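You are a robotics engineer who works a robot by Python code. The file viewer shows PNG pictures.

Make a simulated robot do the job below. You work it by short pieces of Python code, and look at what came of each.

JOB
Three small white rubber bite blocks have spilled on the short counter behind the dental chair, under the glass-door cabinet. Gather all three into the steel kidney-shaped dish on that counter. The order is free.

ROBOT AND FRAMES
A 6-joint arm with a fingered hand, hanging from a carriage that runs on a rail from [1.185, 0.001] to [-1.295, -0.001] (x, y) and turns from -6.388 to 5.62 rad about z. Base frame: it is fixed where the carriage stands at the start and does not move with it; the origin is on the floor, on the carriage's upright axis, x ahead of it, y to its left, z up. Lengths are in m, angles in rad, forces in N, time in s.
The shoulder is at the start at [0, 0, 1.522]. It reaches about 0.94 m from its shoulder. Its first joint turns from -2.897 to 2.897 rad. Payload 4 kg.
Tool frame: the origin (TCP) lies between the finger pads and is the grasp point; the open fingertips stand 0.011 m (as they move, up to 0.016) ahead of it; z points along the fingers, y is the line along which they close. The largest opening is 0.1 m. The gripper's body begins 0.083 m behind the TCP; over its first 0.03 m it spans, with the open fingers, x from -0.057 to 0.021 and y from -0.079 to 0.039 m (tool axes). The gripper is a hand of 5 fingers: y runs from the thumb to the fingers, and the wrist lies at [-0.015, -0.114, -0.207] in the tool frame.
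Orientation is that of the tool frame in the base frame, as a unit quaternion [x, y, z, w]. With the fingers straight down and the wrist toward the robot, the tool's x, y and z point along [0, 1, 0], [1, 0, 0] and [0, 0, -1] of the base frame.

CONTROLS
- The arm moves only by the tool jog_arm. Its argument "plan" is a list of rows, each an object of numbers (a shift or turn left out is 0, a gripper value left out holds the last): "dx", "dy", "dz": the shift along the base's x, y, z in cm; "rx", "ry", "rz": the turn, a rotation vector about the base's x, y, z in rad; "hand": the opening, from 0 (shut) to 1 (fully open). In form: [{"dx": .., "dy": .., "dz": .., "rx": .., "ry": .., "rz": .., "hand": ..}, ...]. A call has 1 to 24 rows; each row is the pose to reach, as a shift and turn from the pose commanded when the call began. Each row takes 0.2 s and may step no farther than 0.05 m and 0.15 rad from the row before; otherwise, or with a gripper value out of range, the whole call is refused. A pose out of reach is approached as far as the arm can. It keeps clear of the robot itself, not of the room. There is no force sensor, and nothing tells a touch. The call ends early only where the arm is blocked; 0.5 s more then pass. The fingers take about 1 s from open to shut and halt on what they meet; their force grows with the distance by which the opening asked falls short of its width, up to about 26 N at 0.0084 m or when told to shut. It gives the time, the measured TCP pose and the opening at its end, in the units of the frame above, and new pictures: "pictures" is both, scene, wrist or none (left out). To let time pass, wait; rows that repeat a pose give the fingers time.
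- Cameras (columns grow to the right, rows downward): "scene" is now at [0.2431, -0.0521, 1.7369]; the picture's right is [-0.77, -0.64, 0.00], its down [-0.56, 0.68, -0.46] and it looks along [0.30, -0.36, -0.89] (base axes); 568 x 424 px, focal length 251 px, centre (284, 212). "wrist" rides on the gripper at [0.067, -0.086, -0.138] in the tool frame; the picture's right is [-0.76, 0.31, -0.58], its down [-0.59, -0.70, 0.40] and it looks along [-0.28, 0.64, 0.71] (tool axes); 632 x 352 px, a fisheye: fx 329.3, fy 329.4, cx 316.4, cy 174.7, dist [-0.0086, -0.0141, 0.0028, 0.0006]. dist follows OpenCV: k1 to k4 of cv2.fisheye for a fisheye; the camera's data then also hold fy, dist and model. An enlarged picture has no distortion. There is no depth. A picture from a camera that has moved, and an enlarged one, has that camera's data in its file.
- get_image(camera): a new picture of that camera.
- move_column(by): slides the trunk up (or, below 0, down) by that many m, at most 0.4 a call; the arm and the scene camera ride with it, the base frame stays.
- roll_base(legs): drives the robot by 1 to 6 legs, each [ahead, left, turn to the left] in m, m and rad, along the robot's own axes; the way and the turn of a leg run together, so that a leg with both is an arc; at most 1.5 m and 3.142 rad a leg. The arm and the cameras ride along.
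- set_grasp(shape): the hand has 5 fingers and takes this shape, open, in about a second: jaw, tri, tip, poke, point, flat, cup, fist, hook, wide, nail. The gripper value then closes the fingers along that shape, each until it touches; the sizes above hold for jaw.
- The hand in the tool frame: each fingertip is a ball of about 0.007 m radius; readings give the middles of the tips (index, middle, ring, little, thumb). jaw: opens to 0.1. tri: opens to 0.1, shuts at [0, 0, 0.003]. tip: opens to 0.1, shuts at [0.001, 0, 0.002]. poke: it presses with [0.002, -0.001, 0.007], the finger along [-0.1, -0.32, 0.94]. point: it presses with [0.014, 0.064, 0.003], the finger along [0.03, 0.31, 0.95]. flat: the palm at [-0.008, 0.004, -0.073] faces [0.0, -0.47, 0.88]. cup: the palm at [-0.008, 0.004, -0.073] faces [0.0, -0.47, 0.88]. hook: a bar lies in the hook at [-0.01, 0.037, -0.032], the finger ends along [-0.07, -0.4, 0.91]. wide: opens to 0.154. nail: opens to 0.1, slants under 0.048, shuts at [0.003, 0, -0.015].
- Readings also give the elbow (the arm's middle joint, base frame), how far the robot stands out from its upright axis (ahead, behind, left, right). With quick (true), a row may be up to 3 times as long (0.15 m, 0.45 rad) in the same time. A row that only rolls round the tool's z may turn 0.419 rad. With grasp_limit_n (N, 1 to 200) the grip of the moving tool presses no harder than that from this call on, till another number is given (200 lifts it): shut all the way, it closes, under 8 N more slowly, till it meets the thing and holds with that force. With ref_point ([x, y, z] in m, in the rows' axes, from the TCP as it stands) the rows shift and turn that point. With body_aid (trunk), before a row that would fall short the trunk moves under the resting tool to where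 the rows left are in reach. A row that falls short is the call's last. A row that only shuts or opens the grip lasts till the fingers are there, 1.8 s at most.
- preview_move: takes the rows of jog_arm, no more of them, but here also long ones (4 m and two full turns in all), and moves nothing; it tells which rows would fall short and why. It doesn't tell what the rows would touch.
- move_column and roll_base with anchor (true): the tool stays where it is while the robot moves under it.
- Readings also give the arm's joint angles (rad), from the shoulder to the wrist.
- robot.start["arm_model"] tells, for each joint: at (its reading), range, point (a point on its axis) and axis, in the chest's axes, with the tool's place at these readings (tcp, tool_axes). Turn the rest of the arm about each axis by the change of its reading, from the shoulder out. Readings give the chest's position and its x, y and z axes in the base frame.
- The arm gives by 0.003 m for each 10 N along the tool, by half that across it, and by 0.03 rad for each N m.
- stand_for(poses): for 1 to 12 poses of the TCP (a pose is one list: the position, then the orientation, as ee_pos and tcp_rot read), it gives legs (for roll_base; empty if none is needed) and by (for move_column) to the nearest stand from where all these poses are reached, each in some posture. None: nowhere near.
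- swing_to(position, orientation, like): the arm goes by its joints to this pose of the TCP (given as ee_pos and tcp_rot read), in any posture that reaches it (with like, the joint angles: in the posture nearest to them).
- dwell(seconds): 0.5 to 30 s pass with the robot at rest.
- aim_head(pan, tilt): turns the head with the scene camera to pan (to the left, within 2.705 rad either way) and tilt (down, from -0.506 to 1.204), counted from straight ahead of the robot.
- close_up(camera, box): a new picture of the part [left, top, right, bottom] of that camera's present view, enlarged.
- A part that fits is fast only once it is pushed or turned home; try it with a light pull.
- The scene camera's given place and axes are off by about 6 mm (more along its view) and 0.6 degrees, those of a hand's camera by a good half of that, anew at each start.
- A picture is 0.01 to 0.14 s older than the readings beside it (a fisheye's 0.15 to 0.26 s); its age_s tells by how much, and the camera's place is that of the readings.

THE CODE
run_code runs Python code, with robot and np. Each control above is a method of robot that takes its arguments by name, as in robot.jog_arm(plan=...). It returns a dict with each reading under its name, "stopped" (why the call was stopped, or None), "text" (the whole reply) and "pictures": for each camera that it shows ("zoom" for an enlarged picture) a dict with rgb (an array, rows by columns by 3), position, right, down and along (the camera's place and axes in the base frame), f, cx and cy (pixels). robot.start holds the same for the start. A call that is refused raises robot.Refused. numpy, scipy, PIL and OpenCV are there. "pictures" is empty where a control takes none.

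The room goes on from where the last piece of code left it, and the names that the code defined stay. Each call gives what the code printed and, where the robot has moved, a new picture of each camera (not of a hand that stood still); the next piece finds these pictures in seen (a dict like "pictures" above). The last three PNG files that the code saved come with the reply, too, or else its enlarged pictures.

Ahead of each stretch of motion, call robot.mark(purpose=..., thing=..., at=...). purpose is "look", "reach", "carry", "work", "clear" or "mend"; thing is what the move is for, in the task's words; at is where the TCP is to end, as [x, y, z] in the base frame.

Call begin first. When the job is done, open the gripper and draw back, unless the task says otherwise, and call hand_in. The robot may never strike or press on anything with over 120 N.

Request:
begin()

```text
The code runs in /workdir/runs/start0.
clock: 0.0
ee_pos: [0.4394, 0.144, 1.1548]
tcp_rot: [0.707, 0.707, 0.0, 0.001]
gripper_width: 0.0999
shape: jaw
fingertips: [[0.0061, 0.0547, -0.0002], [-0.0109, 0.0565, 0.0045], [-0.0283, 0.0565, 0.0002], [-0.0436, 0.0522, -0.0213], [0.0001, -0.0574, 0.0035]]
joint angles: [-0.236, 0.183, 0.0, 2.194, -0.686, -1.794, 0.862]
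elbow: [0.1016, 0.0258, 1.1656]
trunk travel left (down, up): [-0.475, 0.125]
robot x, y, heading: [0.0027, -0.0008, -0.003]
stands out: [0.51, 0.094, 0.229, 0.119]
chest position: [0.0006, 0.0004, 1.522]
chest axes: [[1.0, 0.0, 0.0], [0.0, 1.0, 0.0], [0.0, 0.0, 1.0]]
head pan, tilt: [-0.88, 1.089]
at 0 s; pictures: scene, wrist
```

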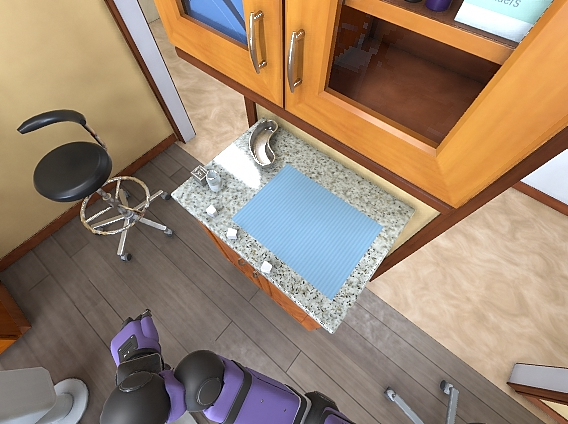

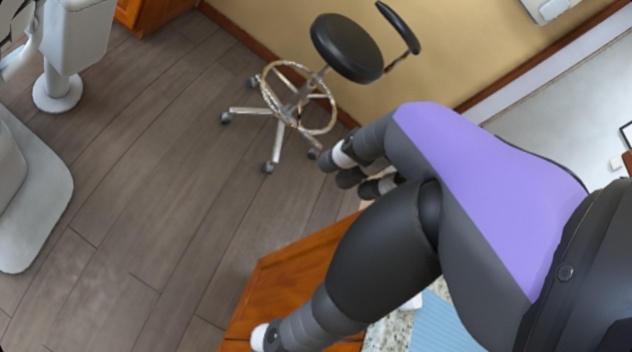

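```python
print(robot.start.keys())
for k,v in robot.start.items():
    if k not in('pictures','text'): print(k, v)
p=robot.start['pictures']['scene']
print({k:v for k,v in p.items() if k!='rgb'})
z1=robot.close_up(camera='scene',box=[160,100,330,300])
z2=robot.close_up(camera='scene',box=[190,190,290,290])
z3=robot.close_up(camera='scene',box=[215,105,305,185])
```

```text
dict_keys(['stopped', 'text', 'clock', 'ee_pos', 'tcp_rot', 'gripper_width', 'shape', 'fingertips', 'joint angles', 'elbow', 'trunk travel left (down, up)', 'robot x, y, heading', 'stands out', 'chest position', 'chest axes', 'head pan, tilt', 'pictures', 'arm_model'])
stopped None
clock 0.0
ee_pos [0.4394, 0.144, 1.1548]
tcp_rot [0.707, 0.707, 0.0, 0.001]
gripper_width 0.0999
shape jaw
fingertips [[0.0061, 0.0547, -0.0002], [-0.0109, 0.0565, 0.0045], [-0.0283, 0.0565, 0.0002], [-0.0436, 0.0522, -0.0213], [0.0001, -0.0574, 0.0035]]
joint angles [-0.236, 0.183, 0.0, 2.194, -0.686, -1.794, 0.862]
elbow [0.1016, 0.0258, 1.1656]
trunk travel left (down, up) [-0.475, 0.125]
robot x, y, heading [0.0027, -0.0008, -0.003]
stands out [0.51, 0.094, 0.229, 0.119]
chest position [0.0006, 0.0004, 1.522]
chest axes [[1.0, 0.0, 0.0], [0.0, 1.0, 0.0], [0.0, 0.0, 1.0]]
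head pan, tilt [-0.88, 1.089]
arm_model {'at': [-0.23562, 0.18326, 0.0, 2.19405, -0.68557, -1.79437, 0.86254], 'range': [[-2.86234, 2.86234], [-1.15192, 2.16421], [0.0, 0.0], [0.03491, 2.56563], [-1.46608, 1.46608], [-2.00713, 2.00713], [-3.00197, 3.00197]], 'point': [[0.0, 0.0, 0.1028], [0.0, 0.0, 0.0], [0.0197, 0.0047, -0.1095], [0.1016, 0.0244, -0.3581], [0.296, 0.071, -0.2038], [0.3251, 0.1289, -0.1601], [0.3672, 0.1289, -0.216]], 'axis': [[0.0, 0.0, -1.0], [0.2334, -0.9724, 0.0], [0.0, 0.0, 0.0], [0.2334, -0.9724, 0.0], [0.702, 0.1685, -0.692], [0.6067, -0.6505, 0.457], [0.6018, 0.0001, -0.7987]], 'slides': [False, False, False, False, False, False, False], 'tcp': [0.4393, 0.1439, -0.3671], 'tool_axes': [[-0.0001, 1.0, 0.0], [1.0, 0.0001, -0.0001], [-0.0001, 0.0, -1.0]]}
{'position': array([ 0.2431, -0.0521,  1.7369]), 'right': array([-0.7706, -0.6374,  0.    ]), 'down': array([-0.5649,  0.6829, -0.4631]), 'along': array([ 0.2952, -0.3568, -0.8863]), 'f': 250.9, 'cx': 284.0, 'cy': 212.0, 'age_s': 0.12}
at 0 s; pictures: 002_zoom.png, 003_zoom.png, 004_zoom.png
```

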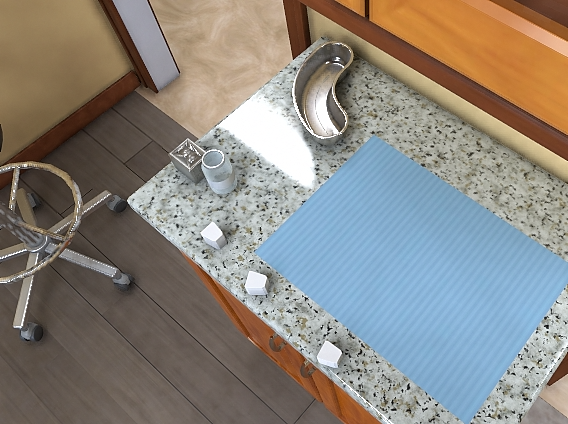

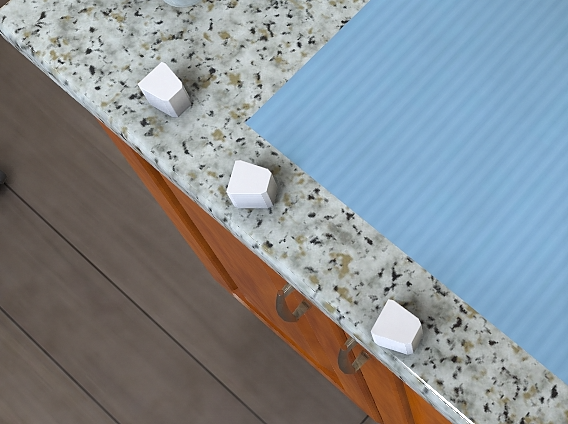

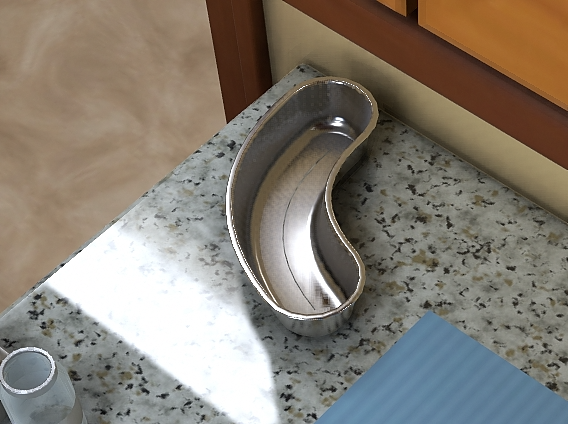

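```python
import cv2, json
from PIL import Image
from scipy.spatial.transform import Rotation as R
S0=robot.start['pictures']['scene']; W0=robot.start['pictures']['wrist']
print({k:v for k,v in W0.items() if k!='rgb'})
zw=robot.close_up(camera='wrist',box=[330,240,530,352])
print({k:v for k,v in zw['pictures']['zoom'].items() if k!='rgb'})
for z in (z1,z2,z3): print({k:v for k,v in z['pictures']['zoom'].items() if k!='rgb'})
def ray(p,u,v):
    if p.get('model')=='fisheye' or 'dist' in p and p['dist'] is not None and np.any(p['dist']):
        K=np.array([[p['f'],0,p['cx']],[0,p.get('fy',p['f']),p['cy']],[0,0,1.]])
        x,y=cv2.fisheye.undistortPoints(np.array([[[u,v]]],float),K,np.array(p['dist'],float))[0,0]
    else:
        x=(u-p['cx'])/p['f'];y=(v-p['cy'])/p.get('fy',p['f'])
    d=np.array(p['along'])+x*np.array(p['right'])+y*np.array(p['down'])
    return np.array(p['position']),d/np.linalg.norm(d)
def onz(p,u,v,z):
    o,d=ray(p,u,v); return o+d*(z-o[2])/d[2]
def tri(rs):
    A=np.zeros((3,3));b=np.zeros(3)
    for o,d in rs:
        M=np.eye(3)-np.outer(d,d);A+=M;b+=M@o
    x=np.linalg.solve(A,b)
    return x,[round(float(np.linalg.norm(np.cross(x-o,d))),4) for o,d in rs]
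def proj(p,X):
    X=np.array(X,float)-p['position'];c=np.array([X@p['right'],X@p['down'],X@p['along']])
    if 'dist' in p and p['dist'] is not None and np.any(p['dist']):
        r=np.hypot(c[0],c[1]);th=np.arctan2(r,c[2]);k=p['dist']
        td=th*(1+k[0]*th**2+k[1]*th**4+k[2]*th**6+k[3]*th**8)
        return np.array([p['cx']+p['f']*td*c[0]/r,p['cy']+p['fy']*td*c[1]/r])
    return np.array([p['cx']+p['f']*c[0]/c[2],p['cy']+p['f']*c[1]/c[2]])
np.set_printoptions(precision=4,suppress=True)
```

```text
{'position': array([0.3536, 0.2121, 1.2924]), 'right': array([ 0.3081, -0.7572,  0.576 ]), 'down': array([-0.7038, -0.5887, -0.3975]), 'along': array([ 0.6402, -0.2829, -0.7142]), 'f': 329.3, 'cx': 316.4, 'cy': 174.7, 'fy': 329.4, 'dist': array([-0.0086, -0.0141,  0.0028,  0.0006]), 'model': 'fisheye', 'age_s': 0.228}
{'position': array([0.3536, 0.2121, 1.2924]), 'right': array([ 0.3081, -0.7572,  0.576 ]), 'down': array([-0.7038, -0.5887, -0.3975]), 'along': array([ 0.6402, -0.2829, -0.7142]), 'f': 752.0, 'cx': -31.8, 'cy': -35.1, 'age_s': 0.228}
{'position': array([ 0.2431, -0.0521,  1.7369]), 'right': array([-0.7706, -0.6374,  0.    ]), 'down': array([-0.5649,  0.6829, -0.4631]), 'along': array([ 0.2952, -0.3568, -0.8863]), 'f': 531.9, 'cx': 366.7, 'cy': 237.4, 'age_s': 0.12}
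{'position': array([ 0.2431, -0.0521,  1.7369]), 'right': array([-0.7706, -0.6374,  0.    ]), 'down': array([-0.5649,  0.6829, -0.4631]), 'along': array([ 0.2952, -0.3568, -0.8863]), 'f': 1063.9, 'cx': 470.6, 'cy': 93.3, 'age_s': 0.12}
{'position': array([ 0.2431, -0.0521,  1.7369]), 'right': array([-0.7706, -0.6374,  0.    ]), 'down': array([-0.5649,  0.6829, -0.4631]), 'along': array([ 0.2952, -0.3568, -0.8863]), 'f': 1329.8, 'cx': 411.2, 'cy': 567.1, 'age_s': 0.12}
at 0 s; pictures: 005_zoom.png
```

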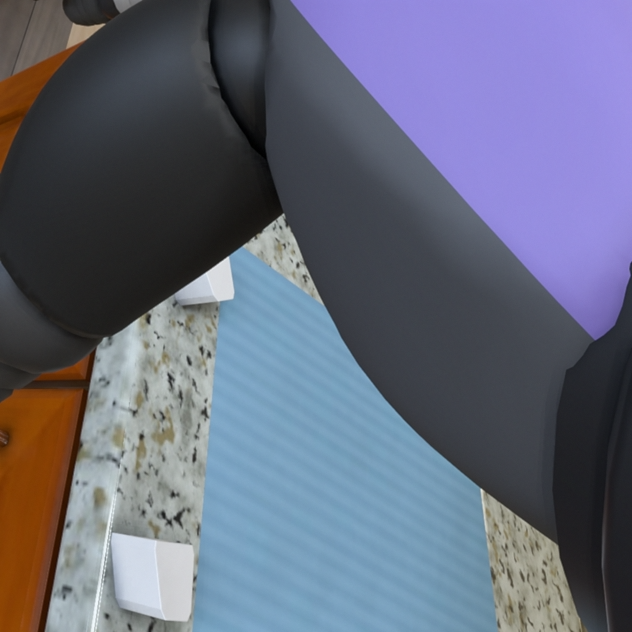

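```python
Z1=z1['pictures']['zoom'];Z2=z2['pictures']['zoom'];Z3=z3['pictures']['zoom'];ZW=zw['pictures']['zoom']
print(tri([ray(Z2,246,122),ray(ZW,228,237)]))
za=robot.close_up(camera='scene',box=[255,255,279,279])
zb=robot.close_up(camera='scene',box=[221,222,245,246])
zc=robot.close_up(camera='scene',box=[199,199,223,223])
def up(p,box,s,name):
    im=Image.fromarray(p['rgb']).crop(box); im=im.resize((im.width*s,im.height*s),Image.BICUBIC); im.save(name); return im
for z in (za,zb,zc): print({k:v for k,v in z['pictures']['zoom'].items() if k in('f','cx','cy')})
```

```text
(array([ 0.653 , -0.2431,  0.8969]), [0.0035, 0.0035])
{'f': 4014.6, 'cx': 556.0, 'cy': -668.0}
{'f': 4014.6, 'cx': 1100.0, 'cy': -140.0}
{'f': 4014.6, 'cx': 1452.0, 'cy': 228.0}
at 0 s; pictures: 006_zoom.png, 007_zoom.png, 008_zoom.png
```

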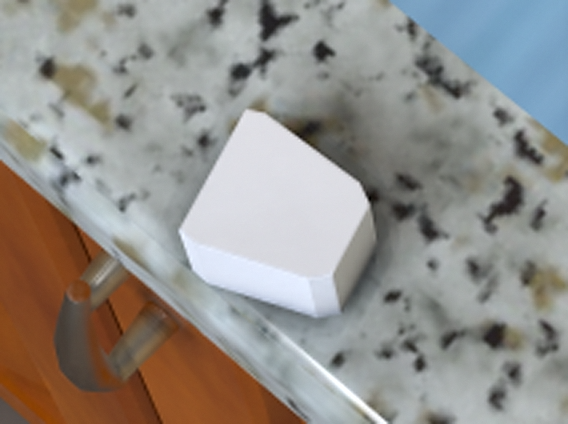

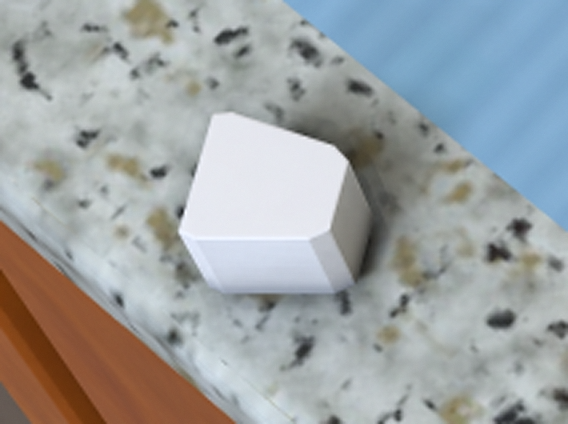

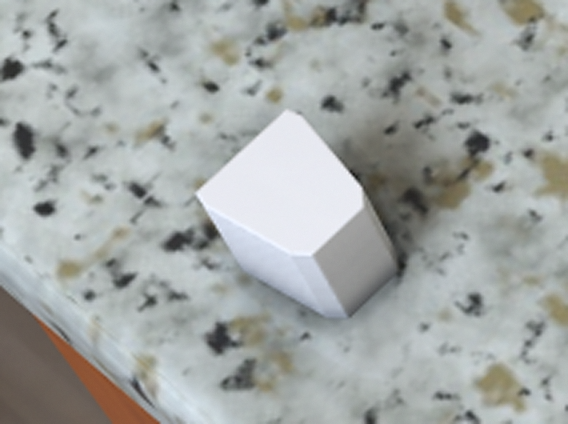

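```python
ZA,ZB,ZC=[z['pictures']['zoom'] for z in (za,zb,zc)]
H=0.90
def height(p,top,bot,zb=H):
    B=onz(p,*bot,zb); o,d=ray(p,*top)
    x,e=tri([(o,d),(B,np.array([0,0,1.]))]); return x,e
print(height(ZA,(332,276),(341,313)),height(ZA,(311,279),(318,317)))
print(height(ZB,(311,238),(335,292)),height(ZB,(194,237),(220,292)),height(ZB,(330,231),(354,285)))
print(height(ZC,(312,255),(349,317)),height(ZC,(363,208),(399,272)))
tops={'A':(ZA,[(247,110),(265,112),(360,182),(367,204),(332,276),(311,279),(190,243),(179,230)]),
'B':(ZB,[(214,114),(232,112),(335,146),(348,162),(330,231),(311,238),(194,237),(180,228)]),
'C':(ZC,[(287,110),(301,116),(362,187),(363,208),(312,255),(292,254),(205,205),(196,192)])}
for k,(p,pts) in tops.items():
    P=np.array([onz(p,*q,H+0.028) for q in pts]);print(k,P.mean(0));print(P[:,:2])
    e=np.roll(P,-1,0)-P;print(np.linalg.norm(e,axis=1),np.degrees(np.arctan2(e[:,1],e[:,0])))
for q in [(171,195),(332,333),(415,210),(259,119)]: print(onz(S0,*q,H))
print('dish',height(Z3,(310,318),(312,336)))
for zz in (0.94,0.95):
  print(zz);print(np.array([onz(Z3,*q,zz) for q in [(330,78),(362,86),(376,112),(360,140),(336,168),(329,200),(340,235),(361,265),(355,297),(315,317),(280,310),(245,265),(228,210),(238,160),(270,110),(300,86)]]))
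print('cup',onz(Z1,222,187,H),'holder',onz(Z1,192,172,H))
zd=robot.close_up(camera='scene',box=[130,0,568,300])
```

```text
(array([ 0.4094, -0.1824,  0.9306]), [0.0002, 0.0002]) (array([ 0.4123, -0.179 ,  0.931 ]), [0.0001, 0.0001])
(array([ 0.5839, -0.1969,  0.9315]), [0.0001, 0.0001]) (array([ 0.6036, -0.1807,  0.9315]), [0.0003, 0.0003]) (array([ 0.5818, -0.2007,  0.9316]), [0.0, 0.0])
(array([ 0.7047, -0.2073,  0.9321]), [0.0003, 0.0003]) (array([ 0.7043, -0.2228,  0.9326]), [0.0003, 0.0003])
A [ 0.4277 -0.1872  0.928 ]
[[ 0.4462 -0.1975]
 [ 0.443  -0.1995]
 [ 0.4183 -0.2009]
 [ 0.4142 -0.1984]
 [ 0.41   -0.1827]
 [ 0.4129 -0.1795]
 [ 0.4367 -0.1694]
 [ 0.4402 -0.1699]]
[0.0038 0.0248 0.0048 0.0162 0.0043 0.0259 0.0036 0.0282] [-146.872  -176.7571  148.163   104.9914   47.7939   23.0904   -9.0168
  -77.7633]
B [ 0.6017 -0.2008  0.928 ]
[[ 0.6226 -0.2049]
 [ 0.6199 -0.2077]
 [ 0.5966 -0.2164]
 [ 0.5918 -0.2155]
 [ 0.5833 -0.2014]
 [ 0.5854 -0.1976]
 [ 0.6051 -0.1816]
 [ 0.6089 -0.1811]]
[0.0039 0.0248 0.005  0.0164 0.0043 0.0254 0.0039 0.0274] [-133.3996 -159.5925  169.468   120.8683   61.9375   39.0697    6.785
  -60.0986]
C [ 0.7233 -0.2159  0.928 ]
[[ 0.7394 -0.23  ]
 [ 0.7357 -0.231 ]
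 [ 0.7112 -0.2271]
 [ 0.7071 -0.2235]
 [ 0.7071 -0.2078]
 [ 0.7108 -0.2051]
 [ 0.7354 -0.2011]
 [ 0.7395 -0.202 ]]
[0.0038 0.0248 0.0055 0.0157 0.0046 0.0249 0.0042 0.0279] [-165.1365  171.0494  139.1205   89.78     36.4021    9.3206  -13.3247
  -90.2362]
[ 0.9093 -0.1657  0.9   ]
[ 0.1491 -0.1648  0.9   ]
[ 0.1458 -0.7111  0.9   ]
[ 0.9239 -0.692   0.9   ]
dish (array([ 0.7114, -0.4965,  0.9224]), [0.0, 0.0])
0.94
[[ 0.8553 -0.6855  0.94  ]
 [ 0.8286 -0.6955  0.94  ]
 [ 0.8003 -0.6802  0.94  ]
 [ 0.7901 -0.6481  0.94  ]
 [ 0.7851 -0.6127  0.94  ]
 [ 0.7672 -0.5837  0.94  ]
 [ 0.7369 -0.5621  0.94  ]
 [ 0.7049 -0.5498  0.94  ]
 [ 0.6882 -0.5234  0.94  ]
 [ 0.699  -0.49    0.94  ]
 [ 0.7236 -0.4781  0.94  ]
 [ 0.7735 -0.4931  0.94  ]
 [ 0.8215 -0.5252  0.94  ]
 [ 0.8516 -0.5689  0.94  ]
 [ 0.8691 -0.6262  0.94  ]
 [ 0.8684 -0.6625  0.94  ]]
0.95
[[ 0.8476 -0.6775  0.95  ]
 [ 0.8212 -0.6874  0.95  ]
 [ 0.7933 -0.6723  0.95  ]
 [ 0.7833 -0.6406  0.95  ]
 [ 0.7783 -0.6057  0.95  ]
 [ 0.7606 -0.577   0.95  ]
 [ 0.7307 -0.5557  0.95  ]
 [ 0.6991 -0.5436  0.95  ]
 [ 0.6826 -0.5175  0.95  ]
 [ 0.6933 -0.4845  0.95  ]
 [ 0.7176 -0.4728  0.95  ]
 [ 0.7668 -0.4876  0.95  ]
 [ 0.8143 -0.5193  0.95  ]
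 [ 0.844  -0.5624  0.95  ]
 [ 0.8613 -0.619   0.95  ]
 [ 0.8606 -0.6549  0.95  ]]
cup [ 0.7978 -0.2986  0.9   ] holder [ 0.8665 -0.2856  0.9   ]
at 0 s; pictures: 009_zoom.png
```

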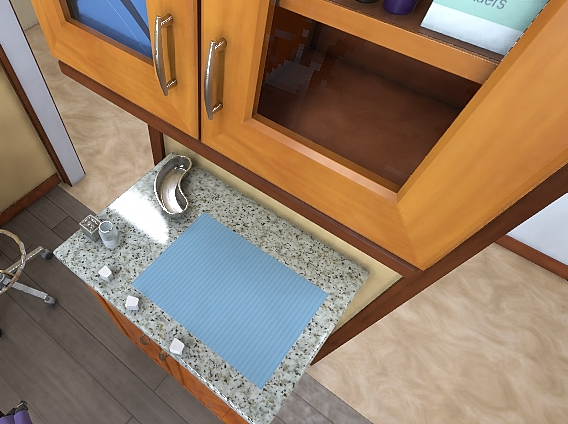

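```python
from scipy.optimize import least_squares
AM=robot.start['arm_model']
q0=np.array(AM['at']);PT=np.array(AM['point']);AX=np.array(AM['axis']);RG=np.array(AM['range'])
T0=np.array(AM['tcp']);R0=np.array(AM['tool_axes']).T
def fk(q,chest):
    Rm=np.eye(3);t=np.zeros(3);pts=[]
    for i in range(7):
        pts.append(Rm@PT[i]+t)
        if np.linalg.norm(AX[i])<.5: continue
        Ri=R.from_rotvec(AX[i]/np.linalg.norm(AX[i])*(q[i]-q0[i])).as_matrix()
        t=t+Rm@(PT[i]-Ri@PT[i]);Rm=Rm@Ri
    return Rm@T0+t+chest,Rm@R0,np.array(pts)+chest
idx=[0,1,3,4,5,6]
def ik(p,Rt,chest,qs=q0):
    def f(x):
        q=np.zeros(7);q[idx]=x;a,b,_=fk(q,chest)
        return np.r_[a-p,0.2*R.from_matrix(b@Rt.T).as_rotvec()]
    s=least_squares(f,np.clip(np.array(qs)[idx],RG[idx,0]+1e-4,RG[idx,1]-1e-4),bounds=(RG[idx,0],RG[idx,1]))
    q=np.zeros(7);q[idx]=s.x;return q,np.linalg.norm(s.fun)
Rdown=np.array([[0,1,0],[1,0,0],[0,0,-1.]]).T
def Rtool(yaw,lean=0,side=0):
    # yaw (deg): heading of tool y ; lean>0: fingers point outward
    return R.from_euler('z',yaw,degrees=True).as_matrix()@R.from_euler('y',-lean,degrees=True).as_matrix()@R.from_euler('x',side,degrees=True).as_matrix()@Rdown
poses={'A':([0.428,-0.187,0.915],12),'Aup':([0.428,-0.187,1.0],12),'B':([0.602,-0.201,0.915],30),'C':([0.723,-0.216,0.915],0),'D1':([0.735,-0.518,0.925],-35),'D2':([0.79,-0.56,0.925],-50),'D3':([0.825,-0.625,0.925],-65),'D3up':([0.825,-0.625,1.0],-65)}
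for bx,dz in [(0.0,0),(0.2,-0.1),(0.3,0),(0.3,-0.1),(0.4,0),(0.4,-0.1),(0.5,-0.1)]:
    ch=np.array([bx,0,1.522+dz]);print('---',bx,dz)
    for k,(p,y) in poses.items():
        q,e=ik(np.array(p),Rtool(y),ch);pts=fk(q,ch)[2]
        print(k,round(e,3),np.round(q[idx],2),'elb',np.round(pts[3],2),'w',np.round(pts[4],2),np.round(pts[5],2))
print(robot.stand_for(poses=[list(p)+list(R.from_matrix(Rtool(y)).as_quat()) for p,y in poses.values()]))
```

```text
--- 0.0 0
A 0.0 [ 0.78  0.15  1.42 -0.99 -0.92 -0.01] elb [ 0.07 -0.07  1.16] w [ 0.24 -0.24  1.12] [ 0.32 -0.23  1.12]
Aup 0.0 [ 0.81  0.23  1.62 -1.42 -1.02  0.48] elb [ 0.08 -0.09  1.17] w [ 0.26 -0.27  1.2 ] [ 0.32 -0.23  1.21]
B 0.011 [ 0.56  0.88  0.16 -0.65 -0.56 -0.59] elb [ 0.26 -0.17  1.32] w [ 0.43 -0.27  1.16] [ 0.5  -0.26  1.13]
C 0.054 [ 0.36  0.89  0.21 -0.17 -0.37 -0.22] elb [ 0.29 -0.11  1.32] w [ 0.48 -0.18  1.17] [ 0.55 -0.2   1.14]
D1 0.156 [ 0.62  0.95  0.21  0.02 -0.26 -0.01] elb [ 0.26 -0.19  1.34] w [ 0.44 -0.31  1.2 ] [ 0.49 -0.36  1.17]
D2 0.214 [ 0.6   0.97  0.21  0.11 -0.24  0.18] elb [ 0.27 -0.19  1.34] w [ 0.45 -0.31  1.21] [ 0.5  -0.36  1.19]
D3 0.273 [ 0.63  0.99  0.21  0.16 -0.24  0.34] elb [ 0.27 -0.19  1.35] w [ 0.45 -0.32  1.23] [ 0.5  -0.38  1.2 ]
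D3up 0.243 [ 0.62  1.06  0.21  0.17 -0.29  0.33] elb [ 0.28 -0.2   1.37] w [ 0.46 -0.33  1.27] [ 0.51 -0.39  1.24]
--- 0.2 -0.1
A 0.06 [ 1.28 -0.29  2.16 -1.47 -0.98  0.14] elb [0.18 0.07 1.06] w [ 0.25 -0.17  1.09] [ 0.33 -0.16  1.1 ]
Aup 0.025 [ 0.68 -0.16  2.43  1.1  -2.01 -1.83] elb [0.18 0.01 1.05] w [ 0.35 -0.12  1.18] [ 0.33 -0.19  1.21]
B 0.042 [ 0.87  0.22  1.61 -1.47 -0.95  0.21] elb [ 0.28 -0.09  1.07] w [ 0.44 -0.28  1.09] [ 0.5  -0.24  1.1 ]
C 0.0 [ 0.65  0.37  1.44 -0.91 -1.1   0.31] elb [ 0.33 -0.1   1.09] w [ 0.53 -0.25  1.11] [ 0.61 -0.23  1.12]
D1 0.0 [ 0.84  0.95  0.42 -0.19 -0.72 -0.06] elb [ 0.41 -0.24  1.24] w [ 0.57 -0.42  1.15] [ 0.63 -0.46  1.13]
D2 0.044 [ 0.75  1.05  0.21  0.08 -0.5   0.06] elb [ 0.45 -0.23  1.27] w [ 0.61 -0.39  1.16] [ 0.66 -0.44  1.13]
D3 0.104 [ 0.75  1.06  0.21  0.18 -0.42  0.22] elb [ 0.45 -0.23  1.27] w [ 0.61 -0.39  1.16] [ 0.66 -0.45  1.14]
D3up 0.08 [ 0.75  1.15  0.21  0.2  -0.53  0.19] elb [ 0.46 -0.24  1.31] w [ 0.63 -0.4   1.22] [ 0.68 -0.46  1.2 ]
--- 0.3 0
A 0.054 [ 1.68 -0.34  1.87 -1.47 -1.02 -0.39] elb [0.31 0.09 1.16] w [ 0.28 -0.16  1.11] [ 0.36 -0.17  1.11]
Aup 0.087 [ 1.6  -0.46  2.22 -1.47 -1.05 -0.21] elb [0.3  0.13 1.17] w [ 0.3  -0.12  1.18] [ 0.37 -0.13  1.18]
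B 0.023 [ 1.11  0.07  1.49 -1.47 -0.94 -0.14] elb [ 0.33 -0.06  1.15] w [ 0.44 -0.28  1.11] [ 0.51 -0.25  1.11]
C 0.0 [ 0.79  0.11  1.47 -0.8  -0.93  0.01] elb [ 0.35 -0.05  1.16] w [ 0.53 -0.23  1.12] [ 0.61 -0.23  1.12]
D1 0.0 [ 0.99  0.73  0.53 -0.28 -0.62 -0.14] elb [ 0.45 -0.23  1.27] w [ 0.58 -0.42  1.16] [ 0.63 -0.46  1.13]
D2 0.033 [ 0.87  0.89  0.21  0.01 -0.39  0.  ] elb [ 0.5  -0.24  1.32] w [ 0.64 -0.4   1.17] [ 0.68 -0.45  1.14]
D3 0.09 [ 0.85  0.92  0.21  0.14 -0.33  0.18] elb [ 0.51 -0.24  1.33] w [ 0.65 -0.4   1.19] [ 0.69 -0.46  1.15]
D3up 0.057 [ 0.84  1.01  0.21  0.16 -0.46  0.16] elb [ 0.52 -0.25  1.36] w [ 0.67 -0.42  1.24] [ 0.71 -0.48  1.21]
--- 0.3 -0.1
A 0.093 [ 1.59 -0.48  2.27 -1.47 -1.05 -0.18] elb [0.3  0.14 1.08] w [ 0.3  -0.11  1.09] [ 0.38 -0.12  1.1 ]
Aup 0.047 [ 0.9  -0.35  2.57  1.08 -2.01 -2.01] elb [0.24 0.07 1.06] w [ 0.38 -0.1   1.18] [ 0.35 -0.17  1.2 ]
B 0.072 [ 1.06 -0.07  1.92 -1.47 -0.96  0.07] elb [ 0.31 -0.01  1.05] w [ 0.43 -0.23  1.08] [ 0.5  -0.2   1.09]
C 0.0 [ 0.84  0.21  1.71 -1.34 -1.09  0.58] elb [ 0.38 -0.08  1.07] w [ 0.54 -0.27  1.12] [ 0.61 -0.23  1.12]
D1 0.0 [ 1.01  0.63  1.02 -0.44 -1.    0.06] elb [ 0.43 -0.21  1.14] w [ 0.57 -0.42  1.13] [ 0.63 -0.46  1.13]
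D2 0.0 [ 0.87  0.88  0.55  0.   -0.78  0.  ] elb [ 0.5  -0.24  1.21] w [ 0.66 -0.42  1.14] [ 0.71 -0.48  1.13]
D3 0.048 [ 0.84  1.05  0.21  0.17 -0.5   0.15] elb [ 0.53 -0.25  1.27] w [ 0.68 -0.42  1.16] [ 0.72 -0.49  1.13]
D3up 0.026 [ 0.83  1.16  0.21  0.21 -0.65  0.11] elb [ 0.54 -0.26  1.31] w [ 0.7  -0.44  1.22] [ 0.74 -0.5   1.2 ]
--- 0.4 0
A 0.089 [ 2.05 -0.4   1.88 -1.47 -1.17 -0.75] elb [0.45 0.1  1.17] w [ 0.34 -0.12  1.11] [ 0.4  -0.16  1.11]
Aup 0.123 [ 1.97 -0.55  2.25 -1.47 -1.18 -0.6 ] elb [0.46 0.15 1.19] w [ 0.36 -0.08  1.18] [ 0.43 -0.12  1.18]
B 0.055 [ 1.35 -0.16  1.7  -1.47 -1.   -0.36] elb [0.4  0.02 1.15] w [ 0.45 -0.22  1.11] [ 0.53 -0.21  1.11]
C 0.0 [ 1.06 -0.05  1.66 -1.1  -0.94  0.05] elb [ 0.41 -0.02  1.15] w [ 0.53 -0.23  1.12] [ 0.61 -0.23  1.12]
D1 0.0 [ 1.18  0.49  0.95 -0.49 -0.81 -0.1 ] elb [ 0.48 -0.19  1.21] w [ 0.57 -0.42  1.14] [ 0.63 -0.46  1.13]
D2 0.0 [ 1.02  0.7   0.58 -0.11 -0.63 -0.05] elb [ 0.54 -0.23  1.26] w [ 0.66 -0.42  1.15] [ 0.71 -0.48  1.13]
D3 0.042 [ 0.96  0.9   0.21  0.1  -0.38  0.1 ] elb [ 0.58 -0.26  1.32] w [ 0.7  -0.43  1.18] [ 0.73 -0.49  1.14]
D3up 0.01 [ 0.95  1.01  0.21  0.12 -0.55  0.08] elb [ 0.59 -0.27  1.36] w [ 0.72 -0.45  1.23] [ 0.76 -0.52  1.21]
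--- 0.4 -0.1
A 0.057 [ 1.29 -0.41  2.34  1.17 -2.01 -2.55] elb [0.37 0.11 1.07] w [ 0.44 -0.13  1.12] [ 0.38 -0.18  1.13]
Aup 0.079 [ 1.23 -0.45  2.57  0.99 -2.01 -2.27] elb [0.36 0.12 1.07] w [ 0.44 -0.1   1.17] [ 0.39 -0.16  1.19]
B 0.099 [ 1.3  -0.3   2.13 -1.47 -1.02 -0.17] elb [0.38 0.07 1.06] w [ 0.45 -0.17  1.08] [ 0.52 -0.16  1.09]
C 0.018 [ 1.07 -0.01  1.96 -1.47 -1.02  0.53] elb [ 0.42 -0.03  1.05] w [ 0.53 -0.24  1.11] [ 0.61 -0.21  1.11]
D1 0.0 [ 1.21  0.5   1.26 -0.78 -1.07  0.21] elb [ 0.47 -0.2   1.11] w [ 0.56 -0.43  1.12] [ 0.63 -0.46  1.13]
D2 0.0 [ 1.03  0.6   1.06 -0.18 -1.02  0.03] elb [ 0.52 -0.21  1.14] w [ 0.65 -0.42  1.12] [ 0.71 -0.48  1.13]
D3 0.001 [ 0.95  1.05  0.21  0.13 -0.61  0.07] elb [ 0.6  -0.28  1.27] w [ 0.73 -0.46  1.16] [ 0.76 -0.53  1.13]
D3up 0.0 [ 0.94  0.89  0.76  0.22 -1.   -0.03] elb [ 0.58 -0.25  1.22] w [ 0.73 -0.46  1.2 ] [ 0.76 -0.53  1.21]
--- 0.5 -0.1
A 0.082 [ 1.76 -0.4   2.28  0.84 -2.01 -2.73] elb [0.52 0.11 1.07] w [ 0.47 -0.14  1.11] [ 0.41 -0.17  1.12]
Aup 0.11 [ 1.68 -0.49  2.57  0.75 -2.01 -2.5 ] elb [0.51 0.14 1.08] w [ 0.49 -0.09  1.16] [ 0.43 -0.14  1.19]
B 0.06 [ 0.99 -0.31  2.27  1.13 -2.01 -2.52] elb [0.46 0.07 1.06] w [ 0.59 -0.14  1.12] [ 0.55 -0.2   1.13]
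C 0.046 [ 1.36 -0.25  2.14 -1.47 -0.98  0.26] elb [0.49 0.05 1.05] w [ 0.54 -0.19  1.1 ] [ 0.62 -0.18  1.1 ]
D1 0.0 [ 1.44  0.45  1.36 -1.12 -1.06  0.35] elb [ 0.53 -0.19  1.1 ] w [ 0.56 -0.44  1.12] [ 0.63 -0.46  1.13]
D2 0.0 [ 1.24  0.47  1.29 -0.49 -1.1   0.15] elb [ 0.57 -0.19  1.11] w [ 0.65 -0.43  1.12] [ 0.71 -0.48  1.13]
D3 0.0 [ 1.1   0.67  0.94  0.03 -0.97 -0.  ] elb [ 0.62 -0.23  1.16] w [ 0.73 -0.46  1.13] [ 0.76 -0.53  1.13]
D3up 0.0 [ 1.1   0.68  1.15  0.05 -1.19 -0.02] elb [ 0.62 -0.23  1.16] w [ 0.73 -0.46  1.19] [ 0.76 -0.53  1.21]
{'stopped': None, 'text': 'legs: None\nby: None', 'legs': None, 'by': None, 'pictures': {}}
at 0 s; pictures: scene, wrist
```

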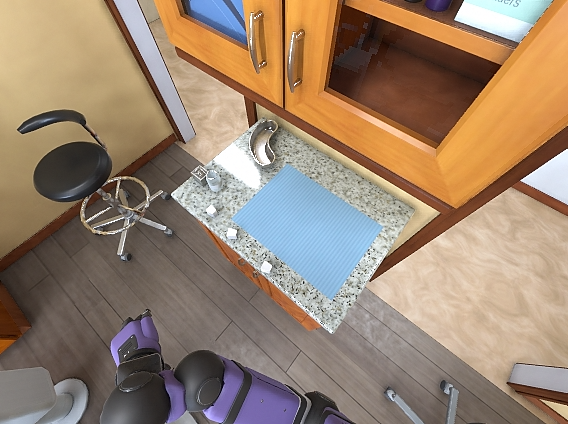

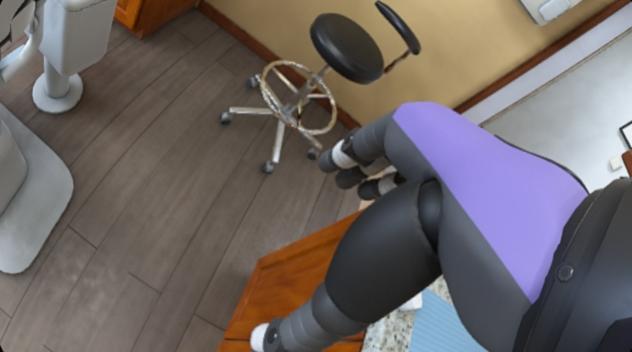

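```python
def ikb(p,Rt,ch):
    best=None
    az=-np.arctan2(p[1]-ch[1],p[0]-ch[0])
    for s in ([az+.3,.3,0,1.3,-.6,-1.,0],):
        q,e=ik(np.array(p),Rt,ch,s)
        if best is None or e<best[1]:best=(q,e)
    return best
def marg(q): return min(np.min(q[idx]-RG[idx,0]),np.min(RG[idx,1]-q[idx]))
for bx,dz in [(0.2,0),(0.25,0),(0.3,0),(0.35,0),(0.35,-0.05)]:
    ch=np.array([bx,0,1.522+dz]);print('---',bx,dz)
    for k,p,ys in [('A',[0.428,-0.187,0.92],(12,-78)),('B',[0.602,-0.201,0.92],(30,-60)),('C',[0.723,-0.216,0.92],(0,-90)),('D1',[0.74,-0.52,0.925],(-30,)),('D2',[0.795,-0.56,0.925],(-50,)),('D3',[0.825,-0.62,0.925],(-70,))]:
        for y in ys:
            out=[]
            for lean in (0,15,30):
                for side in (0,-20):
                    q,e=ikb(p,Rtool(y,lean,side),ch);q2,e2=ikb(np.array(p)+[0,0,0.08],Rtool(y,lean,side),ch)
                    out.append('%d/%d:%s'%(lean,side,('%.2f,%.2f'%(marg(q),marg(q2)) if max(e,e2)<1e-3 else '---------')))
            print(k,y,' '.join(out))
print(Rtool(0,0,-20),Rtool(0,20,0))
ze=robot.close_up(camera='scene',box=[183,158,231,202])
```

```text
--- 0.2 0
A 12 0/0:--------- 0/-20:--------- 15/0:--------- 15/-20:--------- 30/0:--------- 30/-20:---------
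A -78 0/0:--------- 0/-20:--------- 15/0:--------- 15/-20:--------- 30/0:--------- 30/-20:---------
B 30 0/0:--------- 0/-20:0.52,0.14 15/0:--------- 15/-20:0.35,0.14 30/0:--------- 30/-20:0.21,0.10
B -60 0/0:0.51,0.04 0/-20:--------- 15/0:0.47,0.23 15/-20:--------- 30/0:0.37,0.26 30/-20:---------
C 0 0/0:0.90,0.63 0/-20:1.19,0.94 15/0:0.84,0.69 15/-20:1.20,0.93 30/0:0.77,0.70 30/-20:1.20,0.98
C -90 0/0:--------- 0/-20:--------- 15/0:--------- 15/-20:--------- 30/0:--------- 30/-20:---------
D1 -30 0/0:--------- 0/-20:--------- 15/0:--------- 15/-20:--------- 30/0:--------- 30/-20:---------
D2 -50 0/0:--------- 0/-20:--------- 15/0:--------- 15/-20:--------- 30/0:--------- 30/-20:---------
D3 -70 0/0:--------- 0/-20:--------- 15/0:--------- 15/-20:--------- 30/0:--------- 30/-20:---------
--- 0.25 0
A 12 0/0:--------- 0/-20:--------- 15/0:--------- 15/-20:--------- 30/0:--------- 30/-20:---------
A -78 0/0:--------- 0/-20:--------- 15/0:--------- 15/-20:--------- 30/0:0.20,0.04 30/-20:---------
B 30 0/0:--------- 0/-20:--------- 15/0:--------- 15/-20:--------- 30/0:--------- 30/-20:---------
B -60 0/0:0.52,0.00 0/-20:--------- 15/0:0.47,0.23 15/-20:--------- 30/0:0.35,0.23 30/-20:---------
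C 0 0/0:0.78,0.44 0/-20:1.06,0.82 15/0:0.74,0.55 15/-20:1.06,0.79 30/0:0.66,0.58 30/-20:1.08,0.86
C -90 0/0:--------- 0/-20:--------- 15/0:--------- 15/-20:--------- 30/0:--------- 30/-20:---------
D1 -30 0/0:--------- 0/-20:--------- 15/0:--------- 15/-20:0.48,0.98 30/0:--------- 30/-20:0.38,0.98
D2 -50 0/0:--------- 0/-20:--------- 15/0:--------- 15/-20:--------- 30/0:--------- 30/-20:---------
D3 -70 0/0:--------- 0/-20:--------- 15/0:--------- 15/-20:--------- 30/0:--------- 30/-20:---------
--- 0.3 0
A 12 0/0:--------- 0/-20:--------- 15/0:--------- 15/-20:--------- 30/0:--------- 30/-20:---------
A -78 0/0:--------- 0/-20:--------- 15/0:0.19,0.07 15/-20:--------- 30/0:0.26,0.12 30/-20:---------
B 30 0/0:--------- 0/-20:--------- 15/0:--------- 15/-20:--------- 30/0:--------- 30/-20:---------
B -60 0/0:0.58,0.01 0/-20:--------- 15/0:0.49,0.24 15/-20:--------- 30/0:0.31,0.19 30/-20:---------
C 0 0/0:0.65,0.23 0/-20:0.92,0.69 15/0:0.61,0.40 15/-20:0.94,0.68 30/0:0.53,0.43 30/-20:0.97,0.76
C -90 0/0:--------- 0/-20:--------- 15/0:--------- 15/-20:--------- 30/0:--------- 30/-20:---------
D1 -30 0/0:0.17,0.84 0/-20:0.66,1.04 15/0:0.54,0.93 15/-20:0.80,1.16 30/0:0.33,0.90 30/-20:0.73,1.15
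D2 -50 0/0:--------- 0/-20:--------- 15/0:--------- 15/-20:--------- 30/0:--------- 30/-20:---------
D3 -70 0/0:--------- 0/-20:--------- 15/0:--------- 15/-20:--------- 30/0:--------- 30/-20:---------
--- 0.35 0
A 12 0/0:--------- 0/-20:--------- 15/0:--------- 15/-20:--------- 30/0:--------- 30/-20:---------
A -78 0/0:--------- 0/-20:--------- 15/0:0.28,0.19 15/-20:--------- 30/0:0.28,0.16 30/-20:0.20,0.05
B 30 0/0:--------- 0/-20:--------- 15/0:--------- 15/-20:--------- 30/0:--------- 30/-20:---------
B -60 0/0:0.62,0.12 0/-20:--------- 15/0:0.53,0.28 15/-20:--------- 30/0:0.23,0.12 30/-20:---------
C 0 0/0:0.50,0.04 0/-20:0.81,0.57 15/0:0.47,0.23 15/-20:0.85,0.59 30/0:0.37,0.26 30/-20:0.87,0.69
C -90 0/0:--------- 0/-20:--------- 15/0:--------- 15/-20:--------- 30/0:--------- 30/-20:---------
D1 -30 0/0:0.65,0.84 0/-20:0.91,1.04 15/0:0.75,0.80 15/-20:0.99,1.23 30/0:0.61,0.78 30/-20:0.91,1.26
D2 -50 0/0:--------- 0/-20:--------- 15/0:0.42,0.95 15/-20:--------- 30/0:0.37,0.98 30/-20:---------
D3 -70 0/0:--------- 0/-20:--------- 15/0:--------- 15/-20:--------- 30/0:--------- 30/-20:---------
--- 0.35 -0.05
A 12 0/0:--------- 0/-20:--------- 15/0:--------- 15/-20:--------- 30/0:--------- 30/-20:---------
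A -78 0/0:--------- 0/-20:--------- 15/0:0.22,0.10 15/-20:--------- 30/0:0.20,0.09 30/-20:---------
B 30 0/0:--------- 0/-20:--------- 15/0:--------- 15/-20:--------- 30/0:--------- 30/-20:---------
B -60 0/0:--------- 0/-20:--------- 15/0:0.39,0.05 15/-20:--------- 30/0:0.16,0.02 30/-20:---------
C 0 0/0:--------- 0/-20:0.65,0.45 15/0:0.33,0.03 15/-20:0.68,0.45 30/0:0.31,0.17 30/-20:0.80,0.53
C -90 0/0:--------- 0/-20:--------- 15/0:--------- 15/-20:--------- 30/0:--------- 30/-20:---------
D1 -30 0/0:0.89,0.66 0/-20:1.12,0.89 15/0:0.85,0.70 15/-20:1.20,1.09 30/0:0.81,0.73 30/-20:1.16,1.09
D2 -50 0/0:0.55,0.92 0/-20:0.34,0.81 15/0:0.81,1.12 15/-20:0.70,0.96 30/0:0.83,1.17 30/-20:0.71,1.03
D3 -70 0/0:--------- 0/-20:--------- 15/0:--------- 15/-20:--------- 30/0:--------- 30/-20:---------
[[ 0.      1.      0.    ]
 [ 0.9397  0.     -0.342 ]
 [-0.342   0.     -0.9397]] [[ 0.      0.9397  0.342 ]
 [ 1.      0.      0.    ]
 [ 0.      0.342  -0.9397]]
at 0 s; pictures: 012_zoom.png
```

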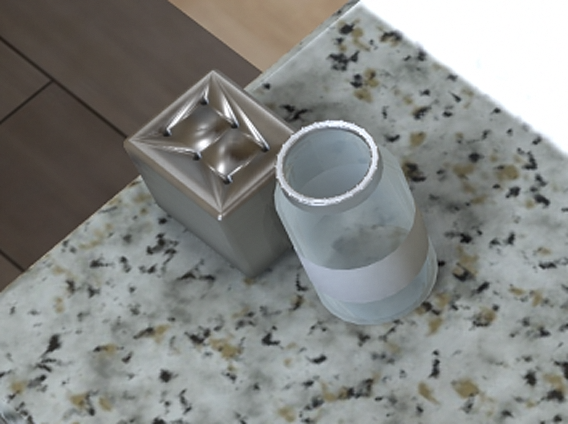

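```python
ZE=ze['pictures']['zoom']
print('jar base',onz(ZE,368,320,H),onz(ZE,437,270,H),onz(ZE,320,290,H)); print('holder',height(ZE,(218,220),(250,279)))
for zz in (0.96,0.97,0.98,0.99): print(zz,onz(ZE,327,163,zz),np.linalg.norm(onz(ZE,277,170,zz)-onz(ZE,377,156,zz)))
def row(ch,k,p,y,combos):
    out=[]
    for lean,side in combos:
        q,e=ikb(p,Rtool(y,lean,side),ch);q2,e2=ikb(np.array(p)+[0,0,0.08],Rtool(y,lean,side),ch)
        out.append('%d/%d:%s'%(lean,side,('%.2f,%.2f'%(marg(q),marg(q2)) if max(e,e2)<1e-3 else '---------')))
    print(k,y,' '.join(out))
cb=[(0,0),(0,-10),(0,-20),(10,0),(10,-10),(10,-20),(15,-10)]
row(np.array([0,0,1.522]),'A',[0.428,-0.187,0.92],12,cb)
for bx,dz in [(0.4,0),(0.45,0),(0.4,-0.05),(0.45,-0.05),(0.5,0)]:
    ch=np.array([bx,0,1.522+dz]);print('---',bx,dz)
    for k,p,ys in [('B',[0.602,-0.201,0.92],(-60,)),('C',[0.723,-0.216,0.92],(0,-90)),('D1',[0.735,-0.518,0.925],(-30,)),('D2',[0.785,-0.553,0.925],(-45,)),('D3',[0.82,-0.605,0.925],(-65,))]:
        for y in ys: row(ch,k,p,y,cb)
```

```text
jar base [ 0.7877 -0.2889  0.9   ] [ 0.7836 -0.3239  0.9   ] [ 0.8135 -0.2864  0.9   ]
holder (array([ 0.8399, -0.2714,  0.9428]), [0.0003, 0.0003])
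0.96 [ 0.8145 -0.3119  0.96  ] 0.038973450187558004
0.97 [ 0.8071 -0.3085  0.97  ] 0.038471796819202285
0.98 [ 0.7998 -0.3052  0.98  ] 0.03797014345084649
0.99 [ 0.7924 -0.3019  0.99  ] 0.037468490082490695
A 12 0/0:0.46,0.04 0/-10:0.77,0.36 0/-20:0.91,0.69 10/0:0.43,0.15 10/-10:0.69,0.43 10/-20:0.94,0.69 15/-10:0.65,0.44
--- 0.4 0
B -60 0/0:0.54,0.29 0/-10:--------- 0/-20:--------- 10/0:0.58,0.31 10/-10:--------- 10/-20:--------- 15/-10:---------
C 0 0/0:--------- 0/-10:0.71,0.21 0/-20:0.72,0.48 10/0:0.32,0.00 10/-10:0.61,0.32 10/-20:0.75,0.50 15/-10:0.56,0.32
C -90 0/0:--------- 0/-10:--------- 0/-20:--------- 10/0:--------- 10/-10:--------- 10/-20:--------- 15/-10:---------
D1 -30 0/0:0.85,0.66 0/-10:1.02,0.96 0/-20:1.10,0.99 10/0:0.83,0.66 10/-10:1.06,0.93 10/-20:1.14,1.11 15/-10:1.02,0.91
D2 -45 0/0:0.60,0.98 0/-10:0.68,1.04 0/-20:0.66,1.03 10/0:0.74,1.10 10/-10:0.82,1.16 10/-20:0.79,1.14 15/-10:0.85,1.19
D3 -65 0/0:--------- 0/-10:--------- 0/-20:--------- 10/0:--------- 10/-10:--------- 10/-20:--------- 15/-10:---------
--- 0.45 0
B -60 0/0:0.48,0.22 0/-10:--------- 0/-20:--------- 10/0:0.46,0.26 10/-10:--------- 10/-20:--------- 15/-10:---------
C 0 0/0:--------- 0/-10:--------- 0/-20:0.65,0.41 10/0:--------- 10/-10:0.39,0.07 10/-20:0.71,0.44 15/-10:0.32,0.07
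C -90 0/0:--------- 0/-10:--------- 0/-20:--------- 10/0:--------- 10/-10:--------- 10/-20:--------- 15/-10:---------
D1 -30 0/0:0.78,0.50 0/-10:1.03,0.81 0/-20:1.20,0.96 10/0:0.72,0.52 10/-10:0.94,0.78 10/-20:1.19,1.03 15/-10:0.90,0.77
D2 -45 0/0:0.80,0.99 0/-10:0.89,0.98 0/-20:0.90,1.05 10/0:0.90,1.02 10/-10:0.98,1.16 10/-20:0.99,1.22 15/-10:1.00,1.23
D3 -65 0/0:--------- 0/-10:--------- 0/-20:--------- 10/0:0.46,0.95 10/-10:0.18,0.87 10/-20:--------- 15/-10:0.36,0.92
--- 0.4 -0.05
B -60 0/0:--------- 0/-10:--------- 0/-20:--------- 10/0:0.41,0.10 10/-10:--------- 10/-20:--------- 15/-10:---------
C 0 0/0:--------- 0/-10:--------- 0/-20:0.56,0.36 10/0:--------- 10/-10:0.45,0.03 10/-20:0.59,0.36 15/-10:0.43,0.11
C -90 0/0:--------- 0/-10:--------- 0/-20:--------- 10/0:--------- 10/-10:--------- 10/-20:--------- 15/-10:---------
D1 -30 0/0:0.76,0.45 0/-10:1.04,0.79 0/-20:1.08,0.84 10/0:0.73,0.50 10/-10:0.99,0.80 10/-20:1.21,0.98 15/-10:0.96,0.81
D2 -45 0/0:0.87,0.90 0/-10:0.94,0.89 0/-20:0.92,0.97 10/0:0.99,1.07 10/-10:1.05,1.06 10/-20:1.03,1.11 15/-10:1.08,1.16
D3 -65 0/0:--------- 0/-10:--------- 0/-20:--------- 10/0:0.54,0.93 10/-10:0.24,0.82 10/-20:--------- 15/-10:0.42,0.89
--- 0.45 -0.05
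B -60 0/0:0.32,0.01 0/-10:--------- 0/-20:--------- 10/0:0.36,0.09 10/-10:--------- 10/-20:--------- 15/-10:---------
C 0 0/0:--------- 0/-10:--------- 0/-20:0.49,0.00 10/0:--------- 10/-10:--------- 10/-20:0.54,0.20 15/-10:---------
C -90 0/0:--------- 0/-10:--------- 0/-20:--------- 10/0:--------- 10/-10:--------- 10/-20:--------- 15/-10:---------
D1 -30 0/0:0.62,0.27 0/-10:0.91,0.56 0/-20:1.05,0.82 10/0:0.60,0.35 10/-10:0.85,0.61 10/-20:1.12,0.91 15/-10:0.83,0.64
D2 -45 0/0:1.02,0.87 0/-10:1.07,0.83 0/-20:1.10,0.92 10/0:1.07,0.92 10/-10:1.18,1.02 10/-20:1.19,1.08 15/-10:1.20,1.09
D3 -65 0/0:0.64,0.96 0/-10:0.52,0.88 0/-20:--------- 10/0:0.82,1.11 10/-10:0.73,0.98 10/-20:0.51,0.75 15/-10:0.78,1.00
--- 0.5 0
B -60 0/0:0.46,0.20 0/-10:0.46,0.20 0/-20:--------- 10/0:--------- 10/-10:0.00,0.15 10/-20:--------- 15/-10:0.32,0.24
C 0 0/0:--------- 0/-10:--------- 0/-20:0.61,0.20 10/0:--------- 10/-10:--------- 10/-20:0.38,0.10 15/-10:---------
C -90 0/0:--------- 0/-10:--------- 0/-20:--------- 10/0:--------- 10/-10:--------- 10/-20:--------- 15/-10:---------
D1 -30 0/0:0.66,0.36 0/-10:0.90,0.63 0/-20:1.18,0.95 10/0:0.61,0.38 10/-10:0.81,0.62 10/-20:1.06,0.93 15/-10:0.78,0.61
D2 -45 0/0:0.93,0.88 0/-10:1.03,0.94 0/-20:1.06,1.00 10/0:0.99,0.88 10/-10:1.10,1.13 10/-20:1.12,1.13 15/-10:1.10,1.14
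D3 -65 0/0:0.56,0.97 0/-10:0.48,0.92 0/-20:--------- 10/0:0.73,1.10 10/-10:0.68,1.06 10/-20:0.48,0.87 15/-10:0.72,1.10
at 0 s; pictures: none, as the robot has not moved
```

```python
robot.mark(purpose='reach',thing='nearest bite block',at=[0.428,-0.187,0.92])
r=robot.set_grasp(shape='tri');print(r['text'])
```

```text
clock: 0.9
ee_pos: [0.4394, 0.144, 1.1548]
tcp_rot: [0.707, 0.707, 0.0, 0.001]
gripper_width: 0.1
shape: tri
fingertips: [[0.0088, 0.0555, 0.0005], [-0.009, 0.0575, 0.0043], [-0.0244, -0.0157, -0.0352], [-0.035, -0.014, -0.0422], [0.0001, -0.0574, 0.0035]]
joint angles: [-0.236, 0.183, 0.0, 2.194, -0.686, -1.794, 0.864]
elbow: [0.1016, 0.0258, 1.1656]
trunk travel left (down, up): [-0.475, 0.125]
robot x, y, heading: [0.0027, -0.0008, -0.003]
stands out: [0.51, 0.094, 0.229, 0.119]
chest position: [0.0006, 0.0004, 1.522]
chest axes: [[1.0, 0.0, 0.0], [0.0, 1.0, 0.0], [0.0, 0.0, 1.0]]
head pan, tilt: [-0.88, 1.089]
at 1 s; pictures: scene, wrist
```

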